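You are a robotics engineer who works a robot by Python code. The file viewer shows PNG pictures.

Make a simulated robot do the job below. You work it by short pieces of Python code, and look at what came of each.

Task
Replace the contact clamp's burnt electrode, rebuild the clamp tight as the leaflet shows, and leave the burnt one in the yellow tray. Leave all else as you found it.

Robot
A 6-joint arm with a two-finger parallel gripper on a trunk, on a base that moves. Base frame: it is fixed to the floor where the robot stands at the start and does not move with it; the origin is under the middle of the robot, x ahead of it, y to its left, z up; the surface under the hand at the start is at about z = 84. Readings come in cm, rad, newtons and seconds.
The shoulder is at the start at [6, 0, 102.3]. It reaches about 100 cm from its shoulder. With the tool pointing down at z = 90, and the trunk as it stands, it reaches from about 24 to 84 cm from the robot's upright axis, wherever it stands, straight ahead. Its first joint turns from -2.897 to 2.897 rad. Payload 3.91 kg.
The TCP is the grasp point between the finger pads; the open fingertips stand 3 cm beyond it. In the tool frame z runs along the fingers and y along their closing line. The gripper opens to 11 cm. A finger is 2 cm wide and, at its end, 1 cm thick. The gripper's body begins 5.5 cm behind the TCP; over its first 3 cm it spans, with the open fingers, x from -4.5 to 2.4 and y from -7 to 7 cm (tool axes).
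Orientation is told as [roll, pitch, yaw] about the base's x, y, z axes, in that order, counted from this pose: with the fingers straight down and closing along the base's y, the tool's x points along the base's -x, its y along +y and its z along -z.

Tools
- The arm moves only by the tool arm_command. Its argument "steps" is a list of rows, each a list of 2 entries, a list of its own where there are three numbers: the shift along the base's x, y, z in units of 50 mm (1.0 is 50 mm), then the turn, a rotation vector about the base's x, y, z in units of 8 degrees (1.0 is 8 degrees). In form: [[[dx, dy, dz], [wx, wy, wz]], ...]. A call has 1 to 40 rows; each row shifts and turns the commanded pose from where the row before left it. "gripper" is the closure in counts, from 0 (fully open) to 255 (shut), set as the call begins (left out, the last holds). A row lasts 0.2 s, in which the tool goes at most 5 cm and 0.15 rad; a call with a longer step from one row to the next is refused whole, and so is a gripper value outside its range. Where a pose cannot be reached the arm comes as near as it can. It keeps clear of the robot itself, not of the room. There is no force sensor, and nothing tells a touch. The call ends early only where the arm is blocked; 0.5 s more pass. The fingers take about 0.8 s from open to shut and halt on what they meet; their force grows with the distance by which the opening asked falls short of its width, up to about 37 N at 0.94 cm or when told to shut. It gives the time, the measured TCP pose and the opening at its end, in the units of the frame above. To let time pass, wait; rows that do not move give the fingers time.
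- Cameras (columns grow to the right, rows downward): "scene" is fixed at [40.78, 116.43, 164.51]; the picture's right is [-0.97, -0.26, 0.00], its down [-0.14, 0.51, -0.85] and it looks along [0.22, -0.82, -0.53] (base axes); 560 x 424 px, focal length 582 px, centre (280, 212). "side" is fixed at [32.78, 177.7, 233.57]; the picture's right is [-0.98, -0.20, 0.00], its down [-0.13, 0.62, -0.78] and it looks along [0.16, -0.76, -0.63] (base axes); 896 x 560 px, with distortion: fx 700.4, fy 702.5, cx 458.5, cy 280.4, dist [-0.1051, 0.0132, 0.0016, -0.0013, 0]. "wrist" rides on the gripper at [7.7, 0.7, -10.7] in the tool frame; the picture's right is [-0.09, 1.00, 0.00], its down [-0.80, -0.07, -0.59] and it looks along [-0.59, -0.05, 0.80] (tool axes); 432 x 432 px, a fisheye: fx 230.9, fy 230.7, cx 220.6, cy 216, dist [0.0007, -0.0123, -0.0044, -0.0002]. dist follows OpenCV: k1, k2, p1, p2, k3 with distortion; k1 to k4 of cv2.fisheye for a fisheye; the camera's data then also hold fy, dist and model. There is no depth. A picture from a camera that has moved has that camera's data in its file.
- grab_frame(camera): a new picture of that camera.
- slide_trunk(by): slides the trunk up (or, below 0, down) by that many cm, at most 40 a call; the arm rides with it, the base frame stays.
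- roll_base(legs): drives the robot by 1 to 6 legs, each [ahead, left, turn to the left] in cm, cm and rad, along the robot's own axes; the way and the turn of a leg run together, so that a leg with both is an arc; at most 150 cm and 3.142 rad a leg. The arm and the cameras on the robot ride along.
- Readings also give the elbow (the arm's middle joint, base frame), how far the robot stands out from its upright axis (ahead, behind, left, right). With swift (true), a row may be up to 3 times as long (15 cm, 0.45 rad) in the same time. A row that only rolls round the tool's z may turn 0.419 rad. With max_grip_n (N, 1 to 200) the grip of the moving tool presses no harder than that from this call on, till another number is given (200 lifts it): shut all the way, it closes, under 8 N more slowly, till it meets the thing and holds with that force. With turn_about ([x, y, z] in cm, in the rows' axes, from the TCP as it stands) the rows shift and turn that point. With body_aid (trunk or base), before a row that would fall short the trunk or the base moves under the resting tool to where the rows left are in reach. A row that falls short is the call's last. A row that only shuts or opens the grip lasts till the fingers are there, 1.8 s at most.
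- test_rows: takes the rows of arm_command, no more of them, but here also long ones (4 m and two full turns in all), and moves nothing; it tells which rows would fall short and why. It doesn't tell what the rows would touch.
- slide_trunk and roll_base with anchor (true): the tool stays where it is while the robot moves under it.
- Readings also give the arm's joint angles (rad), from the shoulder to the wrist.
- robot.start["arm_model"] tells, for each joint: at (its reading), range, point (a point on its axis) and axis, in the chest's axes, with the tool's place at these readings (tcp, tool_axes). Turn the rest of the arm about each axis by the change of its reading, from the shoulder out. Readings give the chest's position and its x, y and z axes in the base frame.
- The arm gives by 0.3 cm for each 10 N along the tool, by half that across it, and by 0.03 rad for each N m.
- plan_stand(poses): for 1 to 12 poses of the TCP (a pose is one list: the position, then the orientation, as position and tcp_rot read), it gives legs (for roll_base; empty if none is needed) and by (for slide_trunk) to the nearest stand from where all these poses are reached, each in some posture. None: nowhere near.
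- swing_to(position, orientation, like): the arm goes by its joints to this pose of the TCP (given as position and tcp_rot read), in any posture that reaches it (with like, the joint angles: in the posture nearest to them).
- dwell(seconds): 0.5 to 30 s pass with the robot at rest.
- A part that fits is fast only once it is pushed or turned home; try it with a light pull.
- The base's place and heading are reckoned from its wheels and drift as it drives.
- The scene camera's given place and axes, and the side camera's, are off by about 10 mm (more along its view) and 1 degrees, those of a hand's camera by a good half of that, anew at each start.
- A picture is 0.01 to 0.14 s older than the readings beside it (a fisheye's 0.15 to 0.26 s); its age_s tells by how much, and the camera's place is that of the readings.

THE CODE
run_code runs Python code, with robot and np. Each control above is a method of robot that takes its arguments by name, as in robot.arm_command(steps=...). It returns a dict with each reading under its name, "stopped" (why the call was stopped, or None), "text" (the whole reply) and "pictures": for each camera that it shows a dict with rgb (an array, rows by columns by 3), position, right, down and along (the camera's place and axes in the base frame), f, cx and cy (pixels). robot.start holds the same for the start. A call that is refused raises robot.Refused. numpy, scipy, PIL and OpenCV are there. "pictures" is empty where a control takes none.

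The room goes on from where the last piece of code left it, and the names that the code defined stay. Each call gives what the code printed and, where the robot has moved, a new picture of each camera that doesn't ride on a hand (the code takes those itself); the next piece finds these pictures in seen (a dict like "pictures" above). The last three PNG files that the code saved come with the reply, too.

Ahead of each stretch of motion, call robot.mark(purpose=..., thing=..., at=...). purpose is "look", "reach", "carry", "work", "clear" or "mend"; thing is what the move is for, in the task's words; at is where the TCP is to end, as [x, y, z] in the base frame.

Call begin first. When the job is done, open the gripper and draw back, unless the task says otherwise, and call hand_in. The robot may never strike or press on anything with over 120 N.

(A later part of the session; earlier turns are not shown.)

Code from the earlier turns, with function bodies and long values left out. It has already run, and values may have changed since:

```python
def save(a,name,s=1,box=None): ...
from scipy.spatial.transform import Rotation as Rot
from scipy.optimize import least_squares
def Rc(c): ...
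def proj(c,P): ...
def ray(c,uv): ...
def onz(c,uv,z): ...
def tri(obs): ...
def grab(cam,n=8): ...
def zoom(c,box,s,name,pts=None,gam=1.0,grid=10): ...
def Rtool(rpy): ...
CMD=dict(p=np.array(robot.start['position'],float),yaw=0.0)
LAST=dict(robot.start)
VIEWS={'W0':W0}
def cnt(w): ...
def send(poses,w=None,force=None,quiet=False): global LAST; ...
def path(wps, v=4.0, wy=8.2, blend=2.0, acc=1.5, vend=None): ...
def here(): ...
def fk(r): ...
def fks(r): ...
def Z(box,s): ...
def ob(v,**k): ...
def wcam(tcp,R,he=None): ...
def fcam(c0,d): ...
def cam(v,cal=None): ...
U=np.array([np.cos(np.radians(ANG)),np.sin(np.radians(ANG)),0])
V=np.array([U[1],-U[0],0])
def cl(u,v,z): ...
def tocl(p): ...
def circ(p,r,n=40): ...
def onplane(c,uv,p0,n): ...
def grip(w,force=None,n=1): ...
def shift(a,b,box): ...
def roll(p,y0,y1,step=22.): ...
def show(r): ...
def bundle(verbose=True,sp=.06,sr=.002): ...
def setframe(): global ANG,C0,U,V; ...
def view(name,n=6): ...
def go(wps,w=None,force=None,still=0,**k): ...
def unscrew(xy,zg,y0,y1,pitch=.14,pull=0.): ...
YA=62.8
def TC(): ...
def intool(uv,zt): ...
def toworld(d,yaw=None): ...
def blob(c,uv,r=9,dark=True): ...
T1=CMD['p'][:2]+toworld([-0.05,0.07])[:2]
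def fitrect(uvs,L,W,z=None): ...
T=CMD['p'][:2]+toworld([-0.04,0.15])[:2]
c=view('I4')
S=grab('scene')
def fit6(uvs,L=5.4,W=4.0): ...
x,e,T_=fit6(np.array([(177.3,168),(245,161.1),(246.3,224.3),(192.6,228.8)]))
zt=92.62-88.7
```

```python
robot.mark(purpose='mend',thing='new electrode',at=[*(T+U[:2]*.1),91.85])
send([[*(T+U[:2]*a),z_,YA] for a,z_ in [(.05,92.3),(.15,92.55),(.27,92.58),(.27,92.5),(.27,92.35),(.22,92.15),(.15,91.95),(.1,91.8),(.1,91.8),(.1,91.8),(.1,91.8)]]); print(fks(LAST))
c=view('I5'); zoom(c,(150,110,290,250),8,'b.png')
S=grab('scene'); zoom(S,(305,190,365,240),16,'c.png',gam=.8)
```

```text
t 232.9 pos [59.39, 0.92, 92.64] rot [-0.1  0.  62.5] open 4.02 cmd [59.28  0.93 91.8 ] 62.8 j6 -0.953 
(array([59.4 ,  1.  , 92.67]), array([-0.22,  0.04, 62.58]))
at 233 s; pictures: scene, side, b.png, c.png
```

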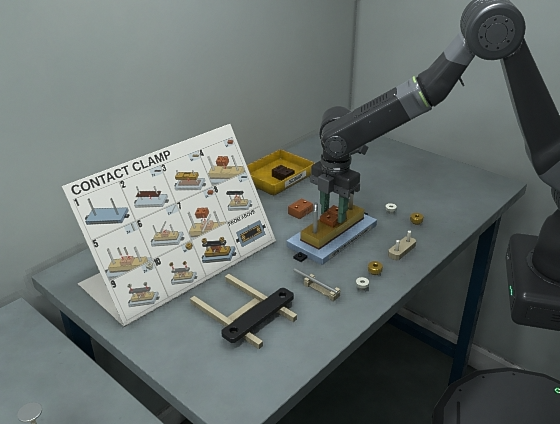

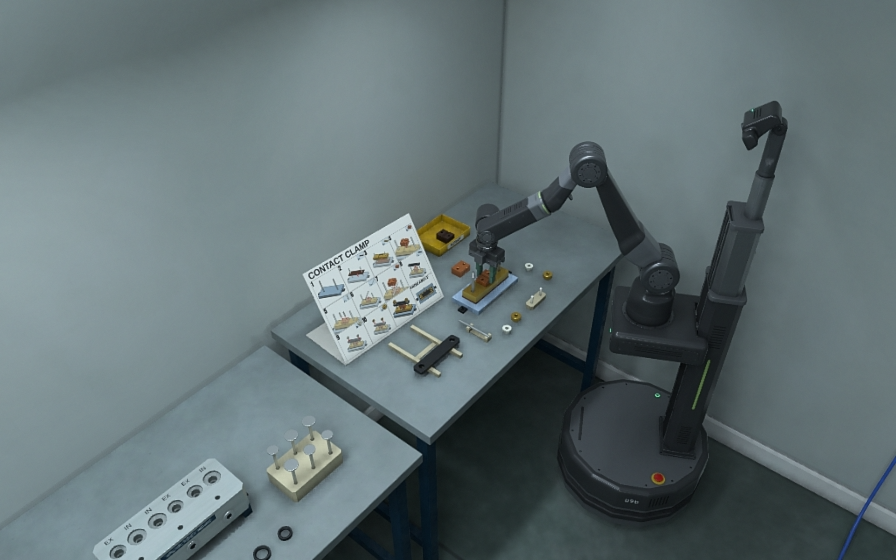

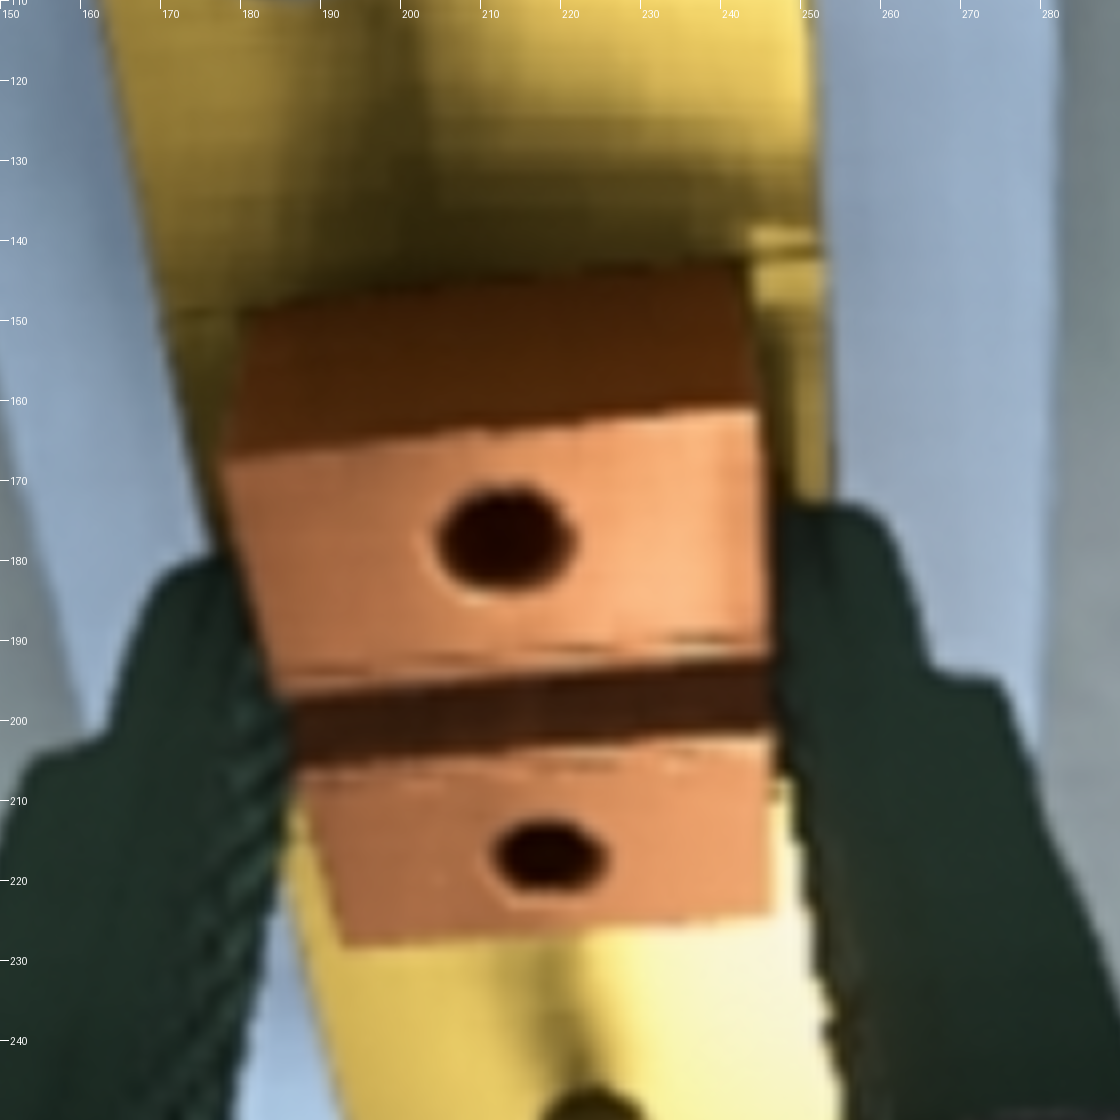

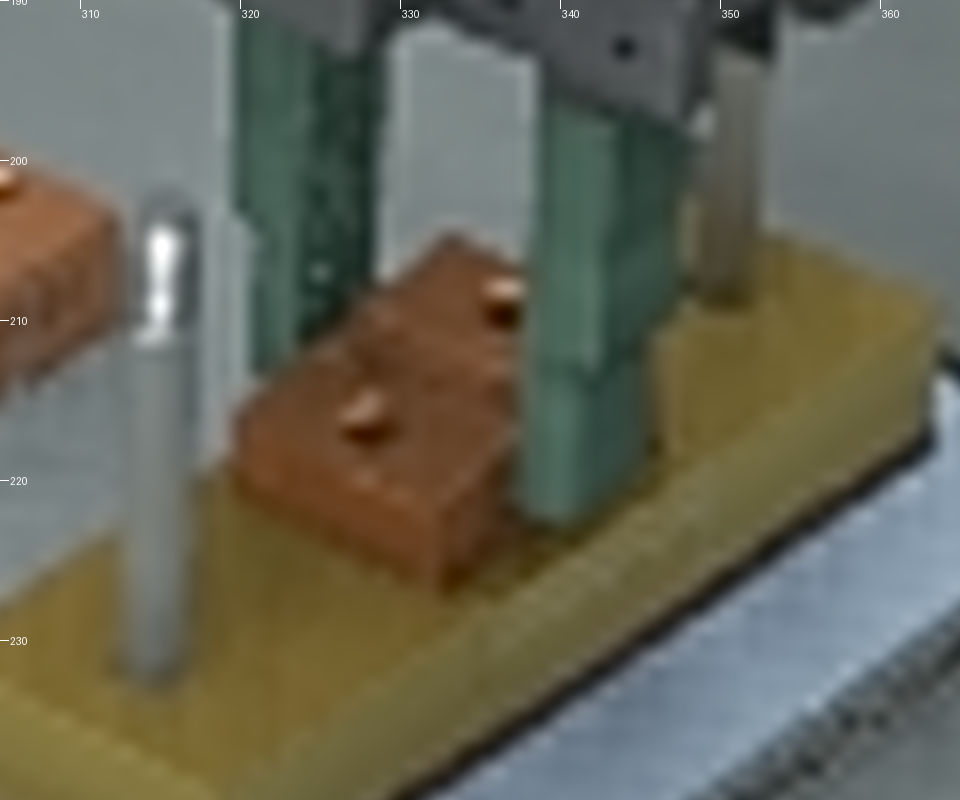

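```python
print([np.round(intool(u,6.3),2) for u in [(175.7,141.2),(248,133),(188.3,199),(250,194.3)]])
print([np.round(intool(u,8.35),2) for u in [(178.7,115.2),(245.3,108.5),(187.7,173),(249.7,168.3)]])
print([np.round(intool(u,5.3),2) for u in [(171.3,123),(250.7,114.5),(183.5,188.8),(253,183)]])
zoom(VIEWS['I5'],(160,130,260,235),11,'a.png',gam=.6,grid=5)
zoom(VIEWS['E3'],(340,170,432,260),11,'b.png',gam=.5,grid=5)
zoom(VIEWS['G5'],(170,150,260,240),11,'c.png',gam=.6,grid=5)
```

```text
[array([ 2.68, -2.87,  6.3 ]), array([2.77, 2.69, 6.3 ]), array([-2.66, -2.74,  6.3 ]), array([-2.71,  2.65,  6.3 ])]
[array([ 4.33, -2.7 ,  8.35]), array([4.33, 2.79, 8.35]), array([-1.11, -2.78,  8.35]), array([-1.18,  2.9 ,  8.35])]
[array([ 4.39, -2.73,  5.3 ]), array([4.42, 2.85, 5.3 ]), array([-1.05, -2.75,  5.3 ]), array([-1.07,  2.82,  5.3 ])]
at 233 s; pictures: a.png, b.png, c.png
```

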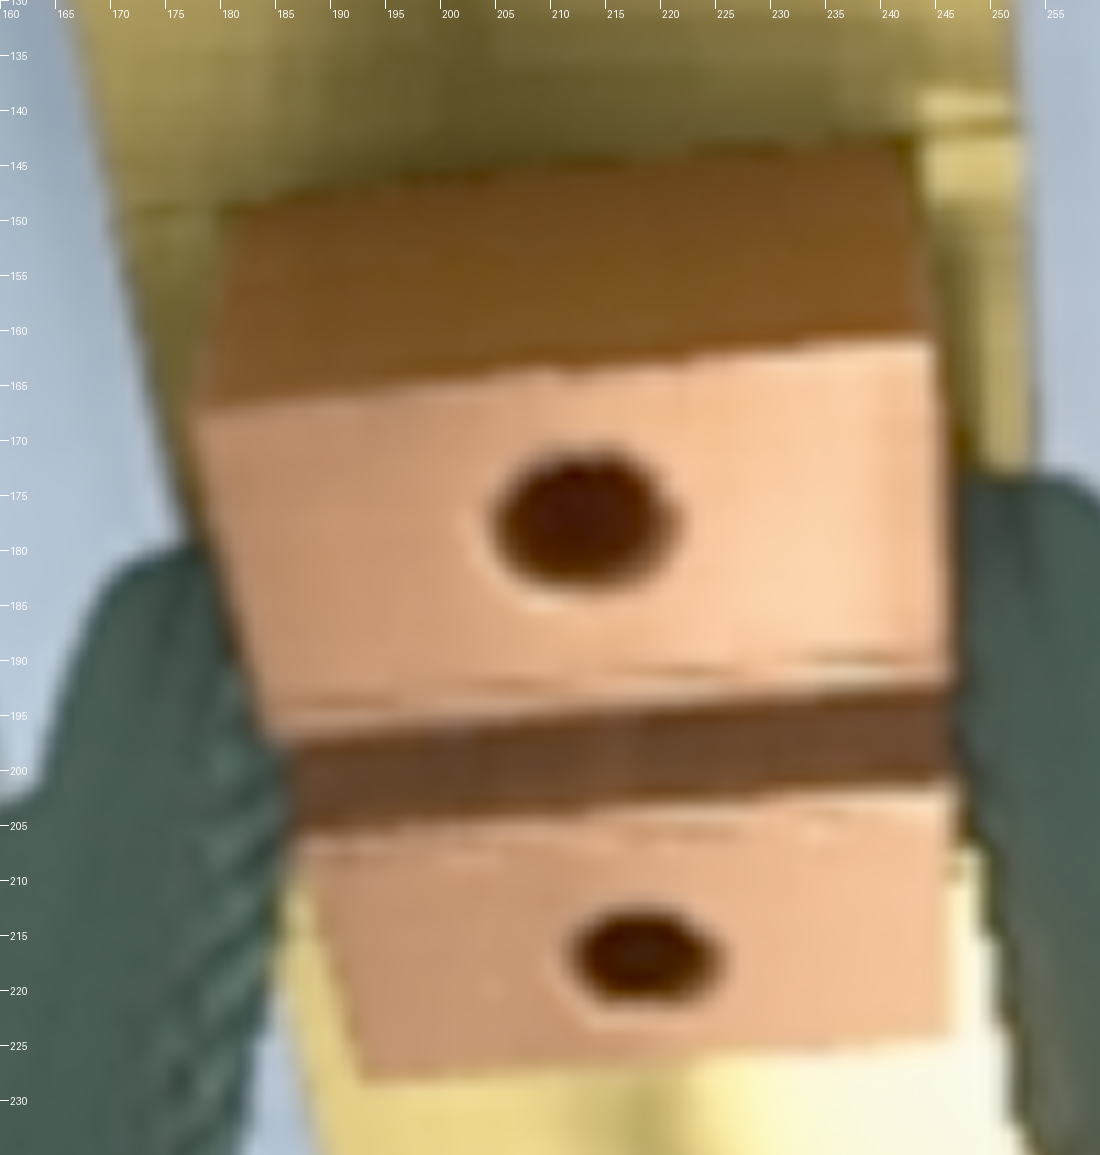

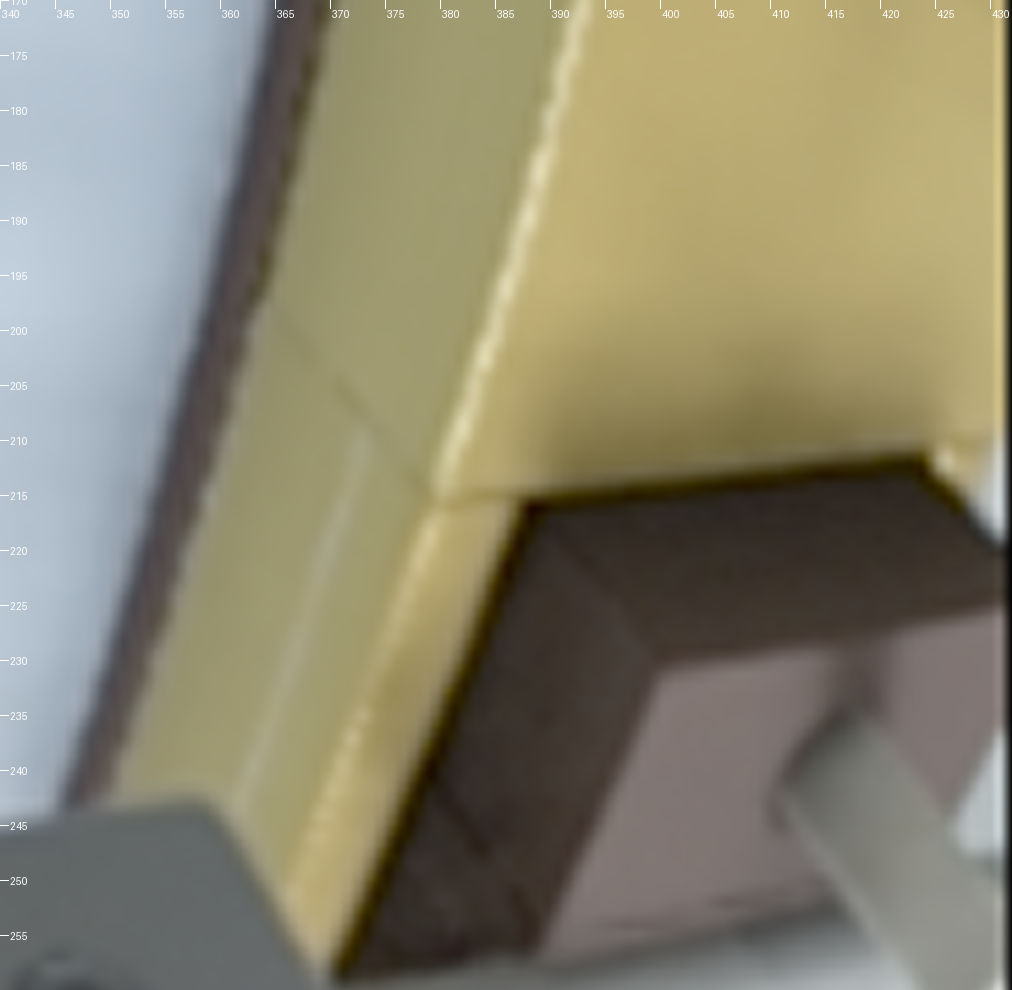

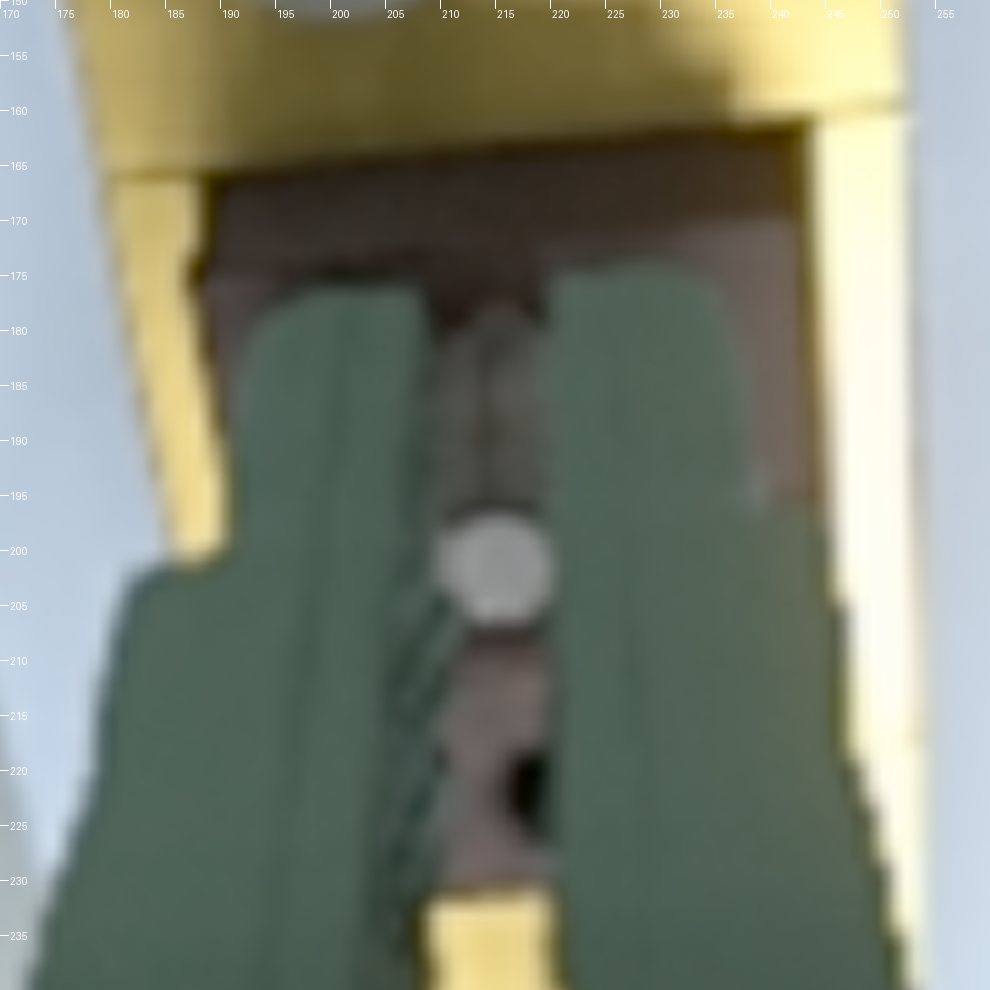

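```python
TILT=0.0
def sendt(poses,w=None,force=None):
    # poses: [x,y,z,tilt about V in degrees]; yaw is kept
    global LAST,TILT
    rows=[];p=CMD['p'].copy();t=TILT
    for q in poses:
        rows.append([list(map(float,(np.array(q[:3])-p)/5)),list(map(float,V*(q[3]-t)/8))]); p=np.array(q[:3],float); t=q[3]
    kw={} if w is None else dict(gripper=cnt(w))
    LAST=robot.arm_command(steps=rows,**kw); CMD['p']=p; TILT=t; show(LAST); return LAST
base=np.array([*(CMD['p'][:2]+U[:2]*.07),92.65]); near=np.array([-2.74,-3.95])
def tcp_for(nu,nz,phi):
    c,s=np.cos(np.radians(phi)),np.sin(np.radians(phi)); r=np.array([c*near[0]-s*near[1],s*near[0]+c*near[1]])
    d=near+[nu,nz]-r; return [*(base+U*d[0]+[0,0,d[1]]),phi]
keys=[(0,-.3,0),(0,.05,0),(0,.1,2),(.1,.1,4),(.25,.08,4),(.3,.05,4),(.3,0,4.5),(.3,-.1,5.3),(.3,-.2,6.3),(.27,-.3,7.5),(.25,-.38,8.6),(.18,-.55,8.6),(.12,-.75,8.6),(.08,-.95,8.6)]
ps=[tcp_for(*k) for k in keys]; print(np.round([[*tocl(np.array(p[:3])),p[3]] for p in ps],2))
robot.mark(purpose='mend',thing='new electrode',at=[float(a) for a in ps[-1][:3]])
sendt(ps+[ps[-1]]*3); print(fks(LAST))
c=grab('wrist'); I6=c; zoom(c,(150,110,290,250),8,'b.png')
S=grab('scene'); zoom(S,(305,190,365,240),16,'c.png',gam=.8)
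```

```text
[[ 0.21 -0.12 92.35  0.  ]
 [ 0.21 -0.12 92.7   0.  ]
 [ 0.07 -0.12 92.84  2.  ]
 [ 0.03 -0.12 92.93  4.  ]
 [ 0.18 -0.12 92.91  4.  ]
 [ 0.23 -0.12 92.88  4.  ]
 [ 0.19 -0.12 92.85  4.5 ]
 [ 0.13 -0.12 92.79  5.3 ]
 [ 0.06 -0.12 92.73  6.3 ]
 [-0.06 -0.12 92.67  7.5 ]
 [-0.16 -0.12 92.64  8.6 ]
 [-0.23 -0.12 92.47  8.6 ]
 [-0.29 -0.12 92.27  8.6 ]
 [-0.33 -0.12 92.07  8.6 ]]
t 236.4 pos [59.22, 0.47, 92.09] rot [ 0.  -8.4 62.9] open 4.02 cmd [59.06  0.51 92.07] 62.8 j6 -1.11 
(array([59.03,  0.43, 92.09]), array([-0.01, -8.48, 62.72]))
at 236 s; pictures: scene, side, b.png, c.png
```

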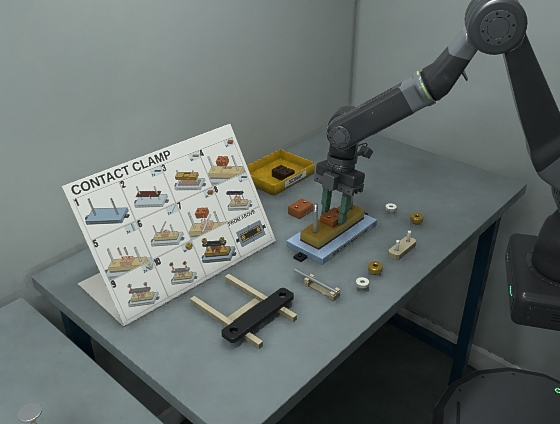

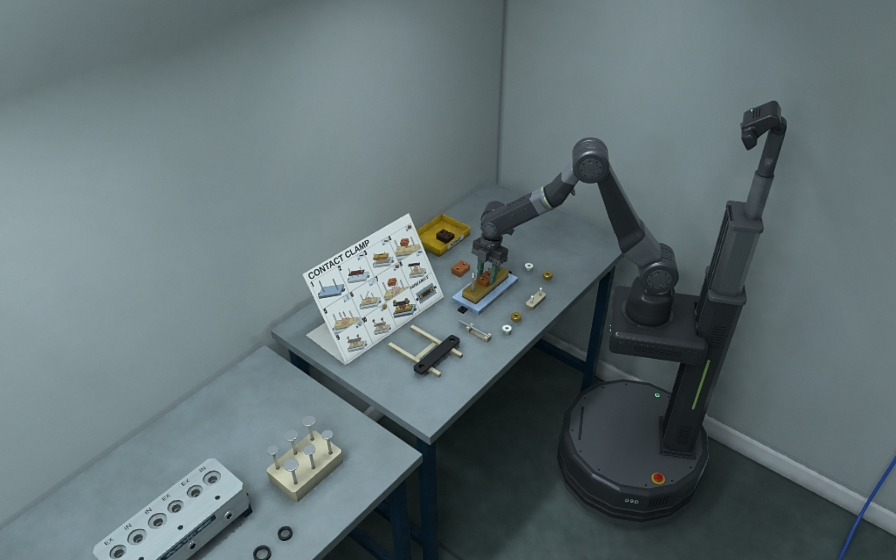

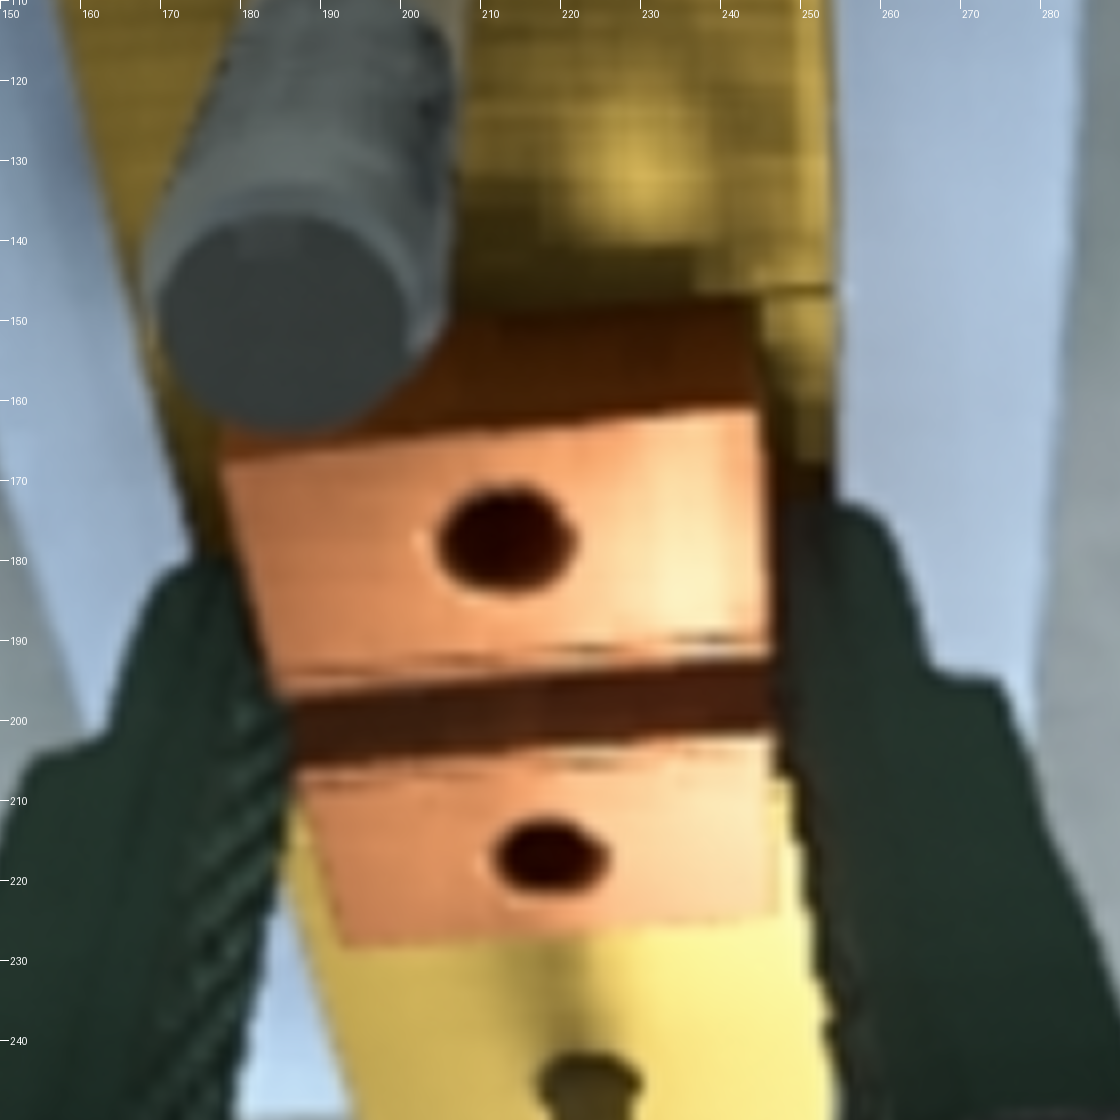

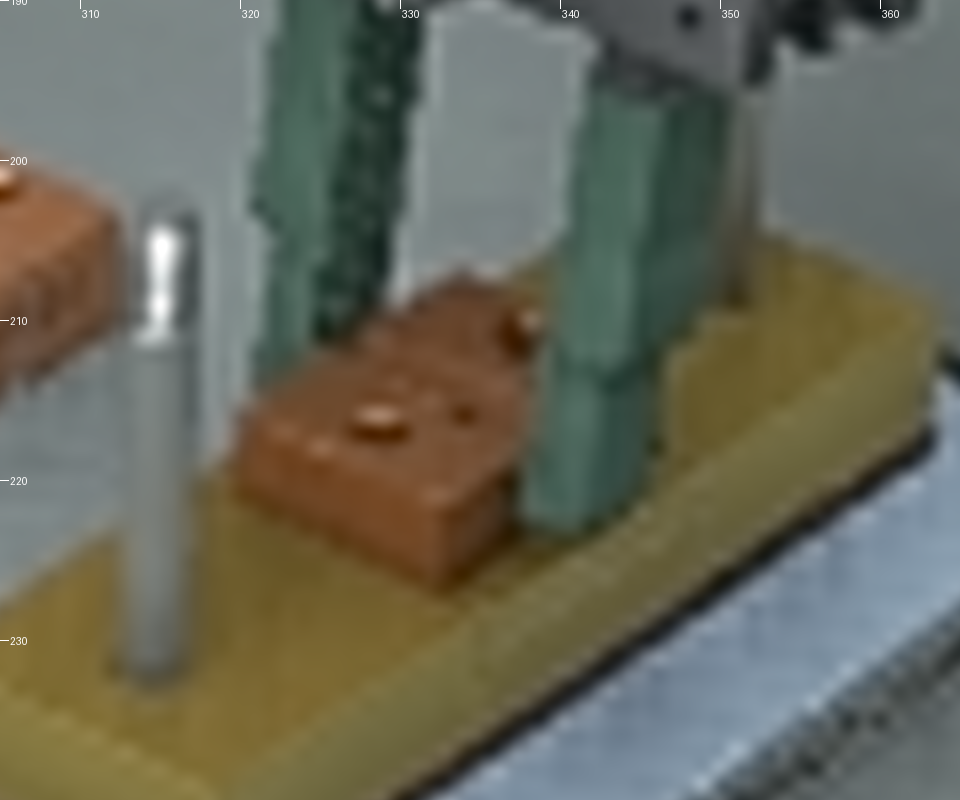

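```python
robot.mark(purpose='clear',thing='new electrode',at=list(cl(-0.5,0,97)))
sendt([[*CMD['p'],TILT]],w=5.6)
c=grab('wrist'); I7=c; zoom(c,(150,110,290,250),8,'a.png')
robot.mark(purpose='reach',thing='left pin',at=[*T1,89.7])
ps=path([[*CMD['p'][:2],97,YA],[*T1,96.5,YA],[*T1,89.7,YA]],blend=2,vend=.7)
sendt([[*p[:3],8.6*max(0,1-(i+1)/4)] for i,p in enumerate(ps)]+[[*ps[-1][:3],0]]*2)
c=view('J0'); zoom(c,(170,140,260,230),10,'b.png')
S=grab('scene'); zoom(S,(305,190,365,240),16,'c.png',gam=.8)
```

```text
t 237.2 pos [59.06, 0.42, 92.06] rot [ 0.1 -8.4 62.9] open 5.59 cmd [59.06  0.51 92.07] 62.8 j6 -1.11 
t 239.9 pos [43.44, 5.0, 89.78] rot [ 0.1  0.2 62.6] open 5.59 cmd [43.51  5.08 89.7 ] 62.8 j6 -0.787
at 240 s; pictures: scene, side, a.png, b.png, c.png
```

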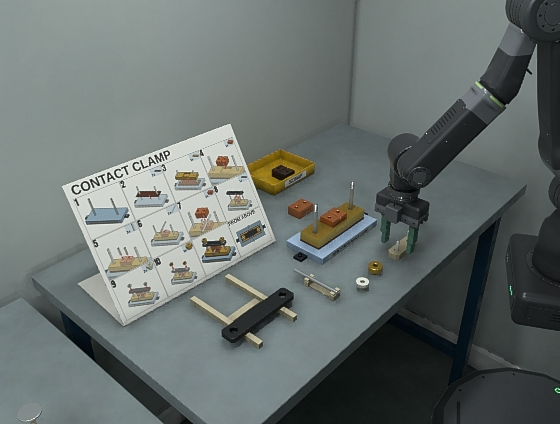

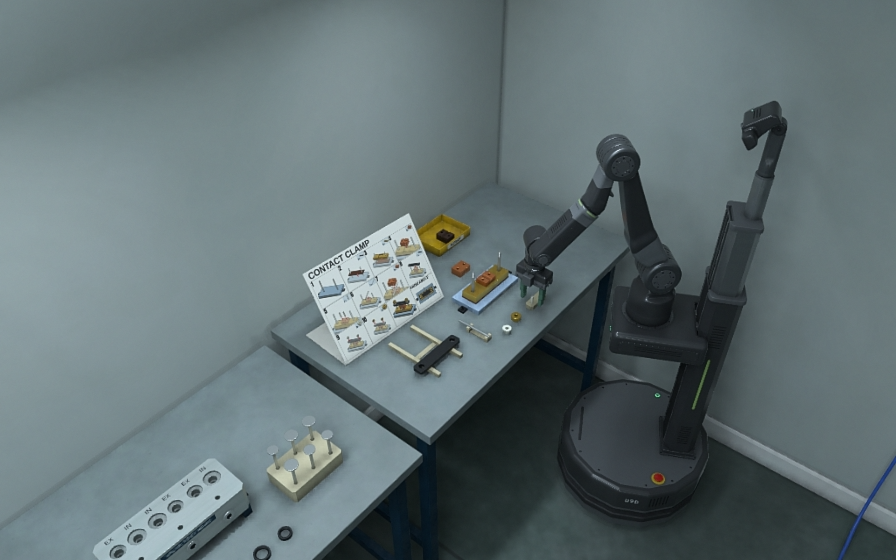

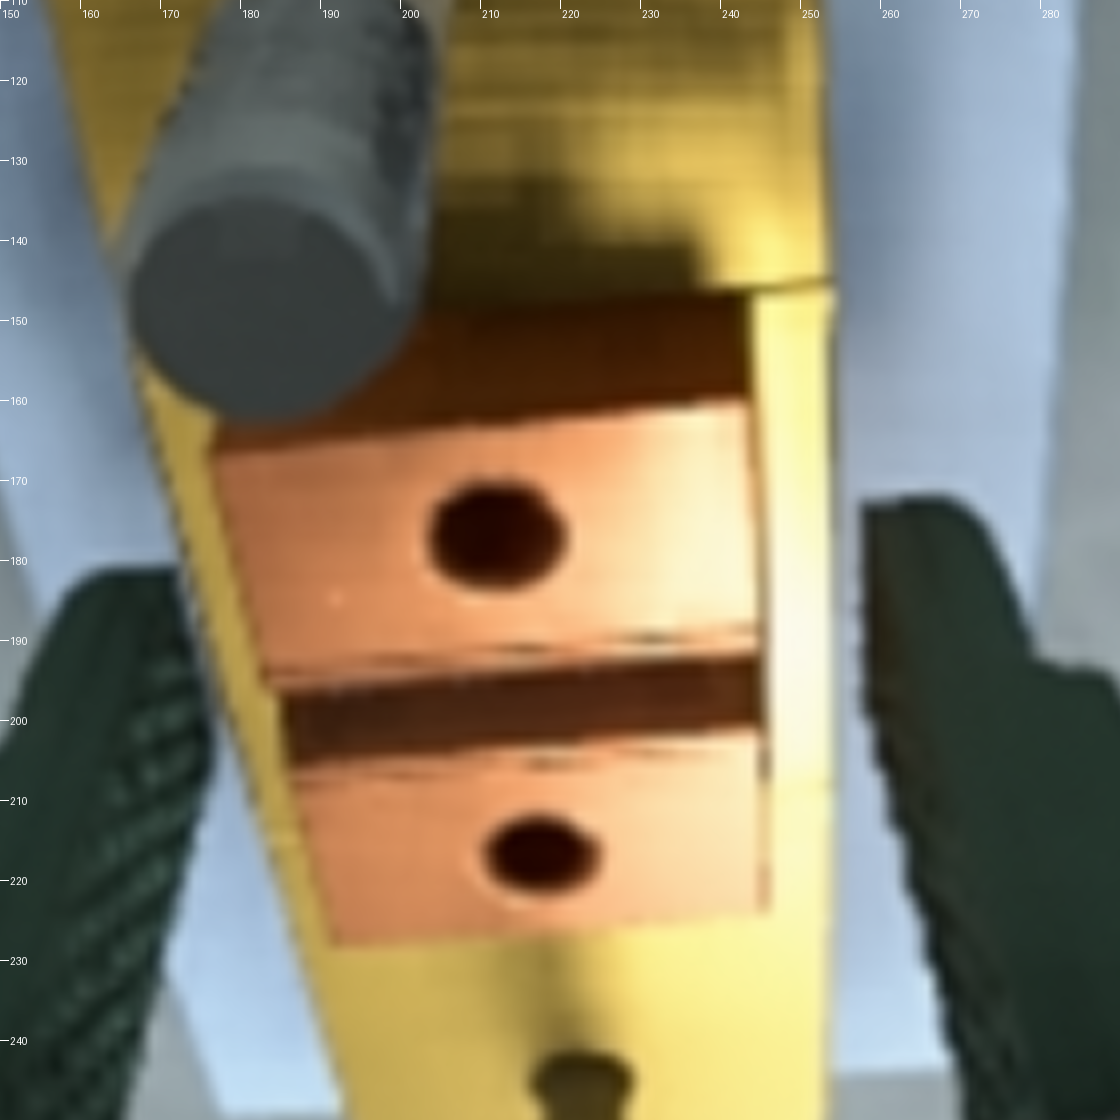

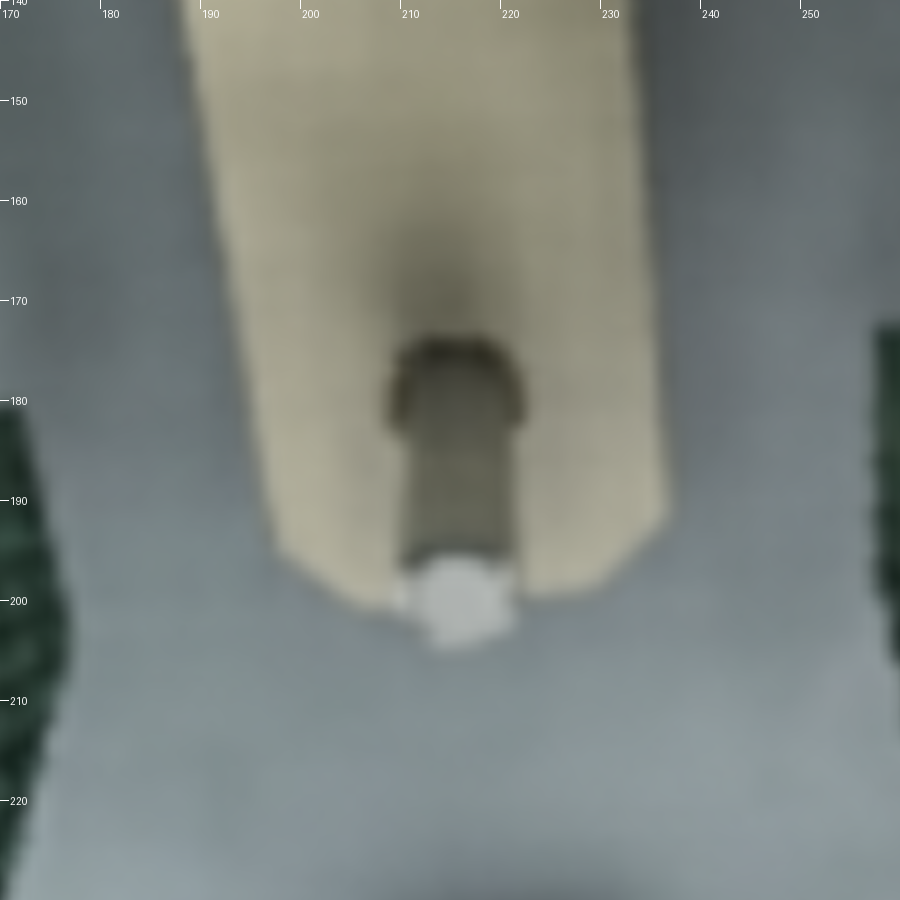

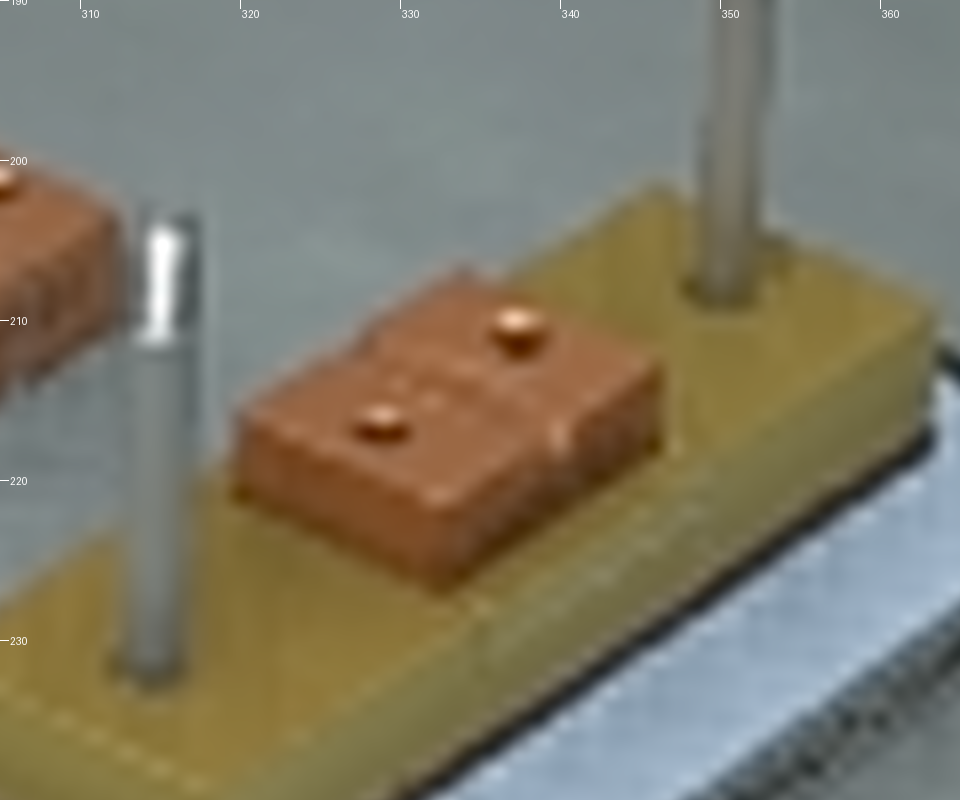

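```python
grip(0,25)
assert 0.5<LAST['opening']<1.0
robot.mark(purpose='carry',thing='left pin',at=list(cl(1.72,0,94.0)))
go([[*T1,98.5,YA],[*cl(1.0,-5,99.6),YA],[*cl(1.72,0,99.3),YA],[*cl(1.72,0,97.3),YA]],blend=1.5,acc=.8,vend=.6,still=3)
c=view('J1')
def pinplot(c,zt,name):
    zoom(c,(200,150,235,210),18,name,grid=5,gam=.7,pts=proj(TC(),np.vstack([circ([0,0,1.3],.4,24),circ([0,0,5.3],.4,24),circ([0,0,zt],.48,24)])))
pinplot(c,97.3-90.15,'a.png'); zoom(c,(160,90,270,220),8,'b.png')
h,sz=blob(c,(216.5,164),8); print(h,sz,intool(h,97.3-90.15))
h2,sz=blob(c,(212,125.5),9); print(h2,sz,intool(h2,97.3-90.15))
```

```text
t 242.3 pos [43.49, 4.99, 89.82] rot [ 0.1  0.2 62.6] open 0.68 cmd [43.51  5.08 89.7 ] 62.8 j6 -0.787 
t 245.6 pos [60.0, 2.17, 97.36] rot [ 0.  -0.1 62.7] open 0.68 cmd [60.11  2.28 97.3 ] 62.8 j6 -0.934 
[216.25944042 166.81994247] [10.5 11.6] [-0.23607362 -0.0353718   7.15      ]
[211.50317097 128.39972687] [11.  12.5] [ 3.14772952 -0.0633514   7.15      ]
at 246 s; pictures: scene, side, a.png, b.png
```

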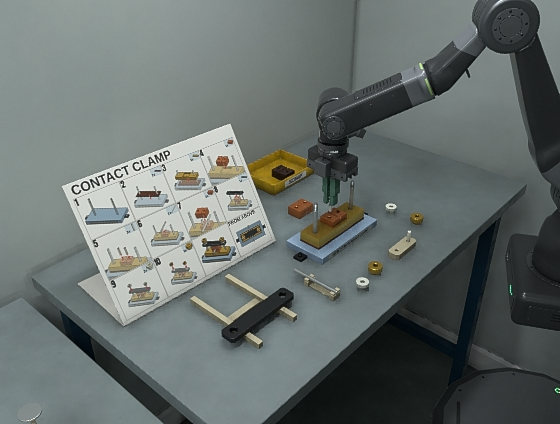

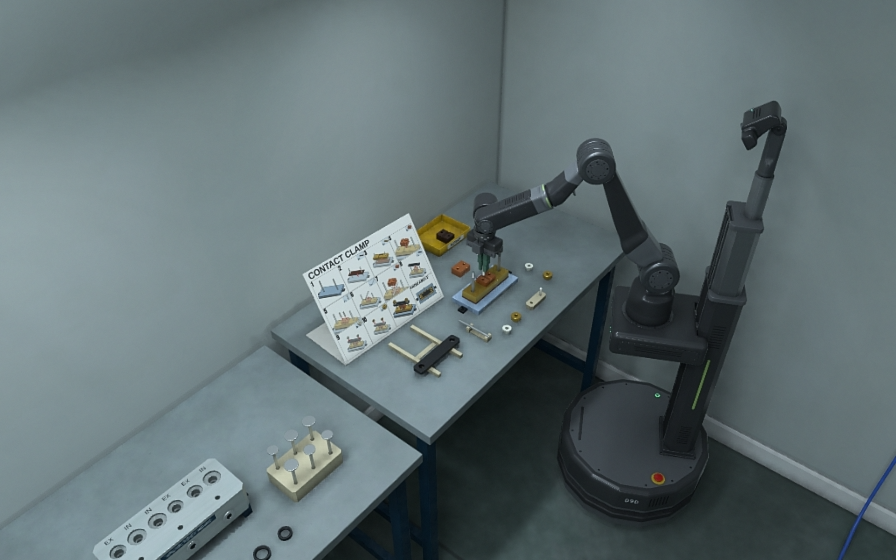

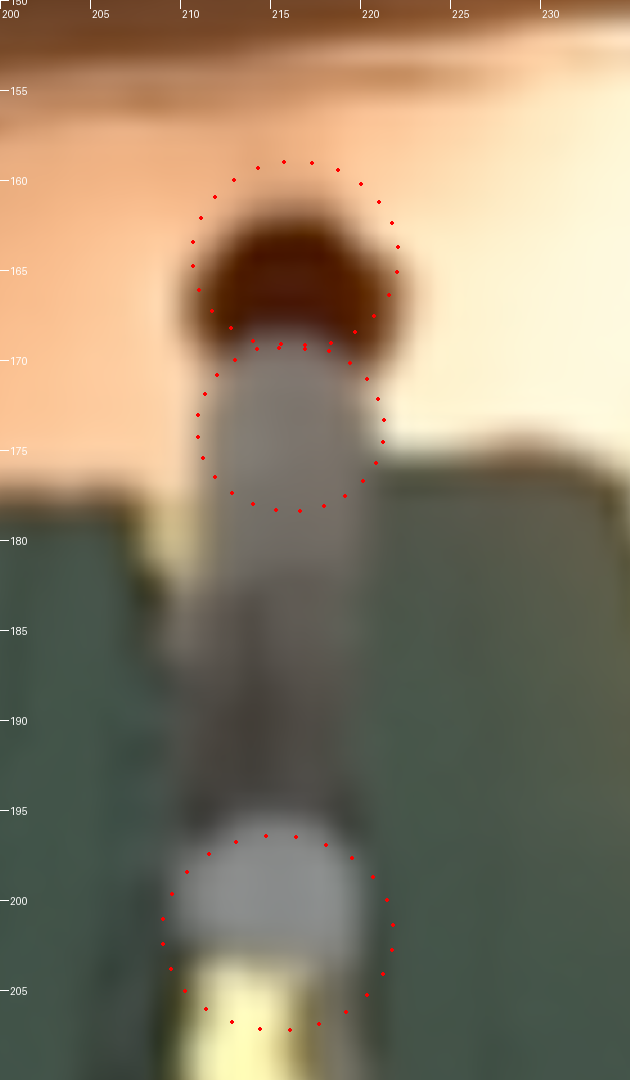

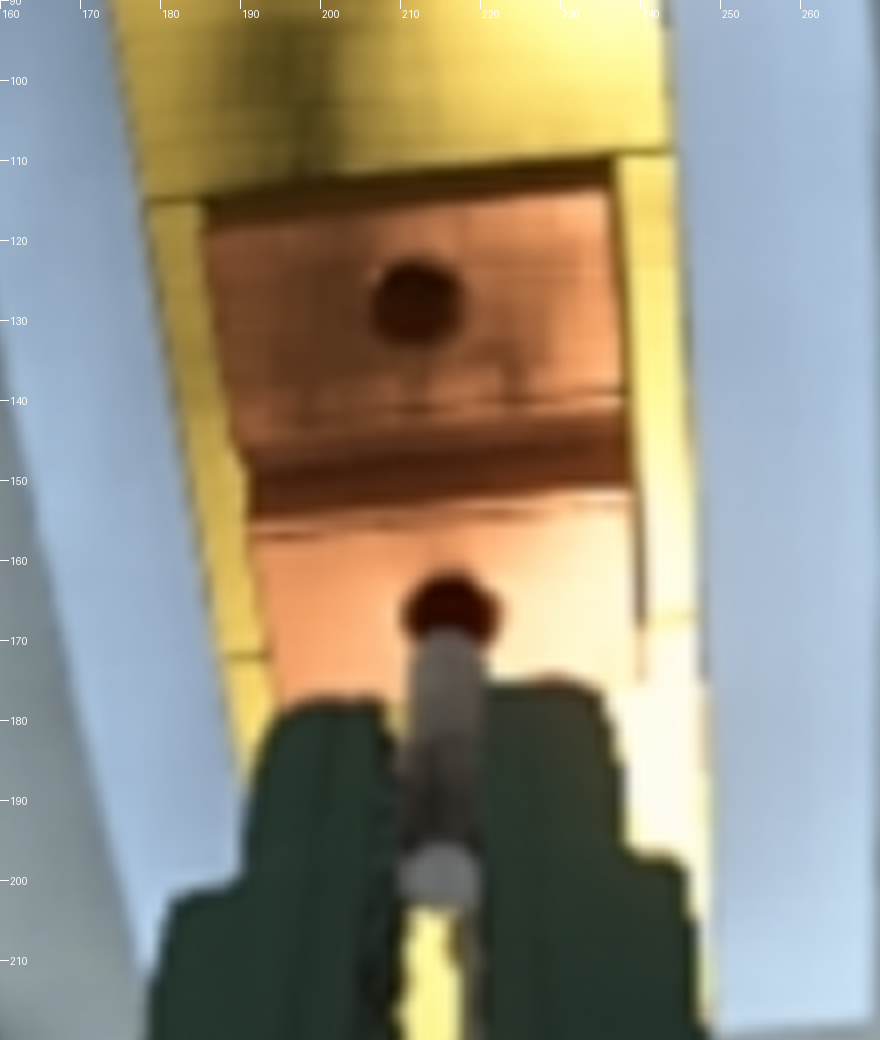

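```python
T=CMD['p'][:2]+toworld([-0.27,-0.04])[:2]
go([[*T,96.3,YA]],v=.8,acc=.6,vend=.4,still=3)
c=view('J2'); pinplot(c,96.3-90.15,'a.png')
h2,sz=blob(c,(211.5,128.5),9); print(h2,sz,intool(h2,96.3-90.15))
```

```text
t 246.9 pos [60.27, 2.29, 96.37] rot [ 0.  -0.1 62.7] open 0.68 cmd [60.27  2.5  96.3 ] 62.8 j6 -0.932 
[212.31803799 127.82808876] [11.2 13.5] [3.44166449 0.05975398 6.15      ]
at 247 s; pictures: scene, side, a.png
```

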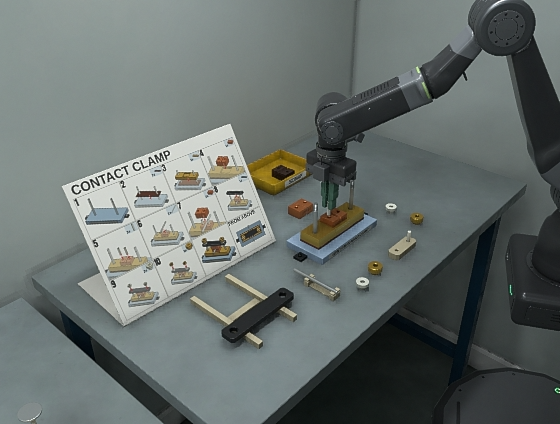

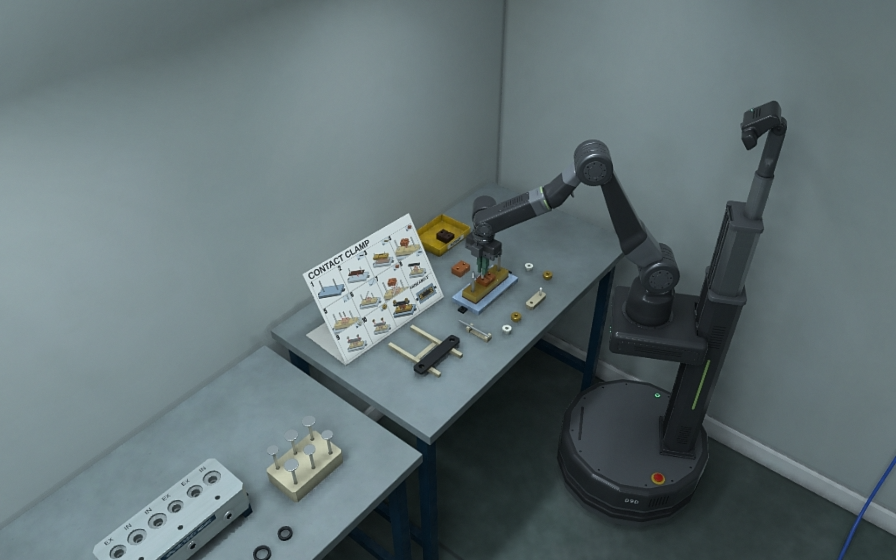

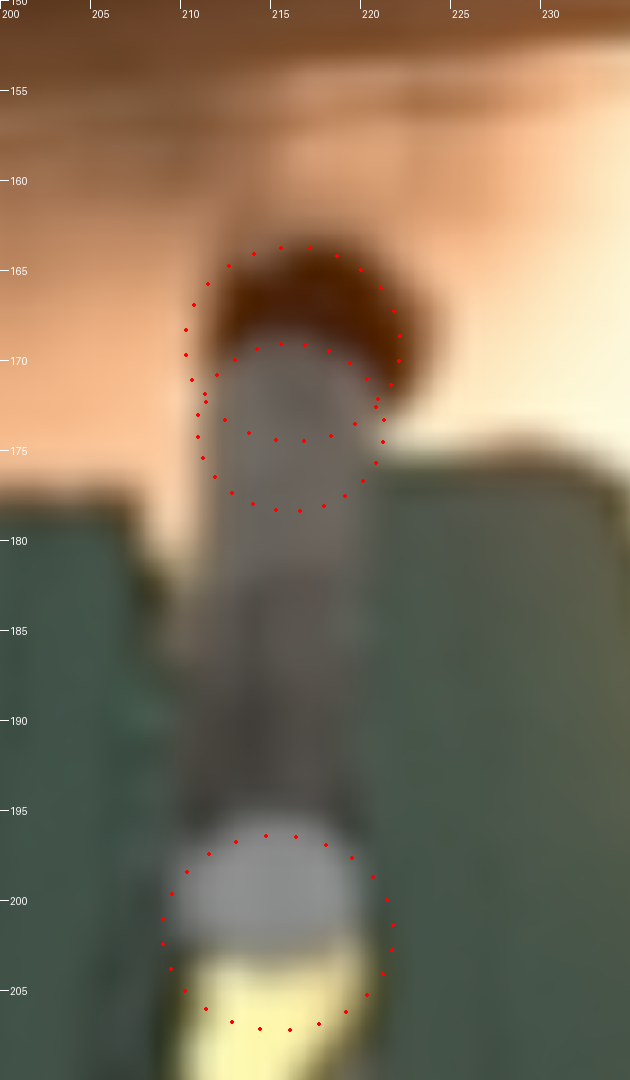

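```python
T=CMD['p'][:2]+toworld([0.0,0.07])[:2]
go([[*T,95.9,YA],[*T,94.9,YA]],v=.5,acc=.5,vend=.3,blend=.1); print(fks(LAST))
if LAST['position'][2]<95.15:
    go([[*T,93.8,YA]],v=.6,acc=.5,vend=.3,still=2); print(fks(LAST))
c=view('J3'); zoom(c,(150,110,290,260),7,'a.png')
S=grab('scene'); zoom(S,(305,190,365,240),16,'c.png',gam=.8)
```

```text
t 248.2 pos [60.12, 2.39, 94.8] rot [ 0.1  0.2 62.7] open 0.68 cmd [60.2   2.53 94.9 ] 62.8 j6 -0.927 
(array([60.15,  2.4 , 94.84]), array([ 0.08,  0.3 , 62.7 ]))
t 249.4 pos [60.19, 2.36, 93.97] rot [ 0.1  0.1 62.7] open 0.68 cmd [60.2   2.53 93.8 ] 62.8 j6 -0.932 
(array([60.24,  2.48, 94.21]), array([-0.  ,  0.07, 62.81]))
at 249 s; pictures: scene, side, a.png, c.png
```

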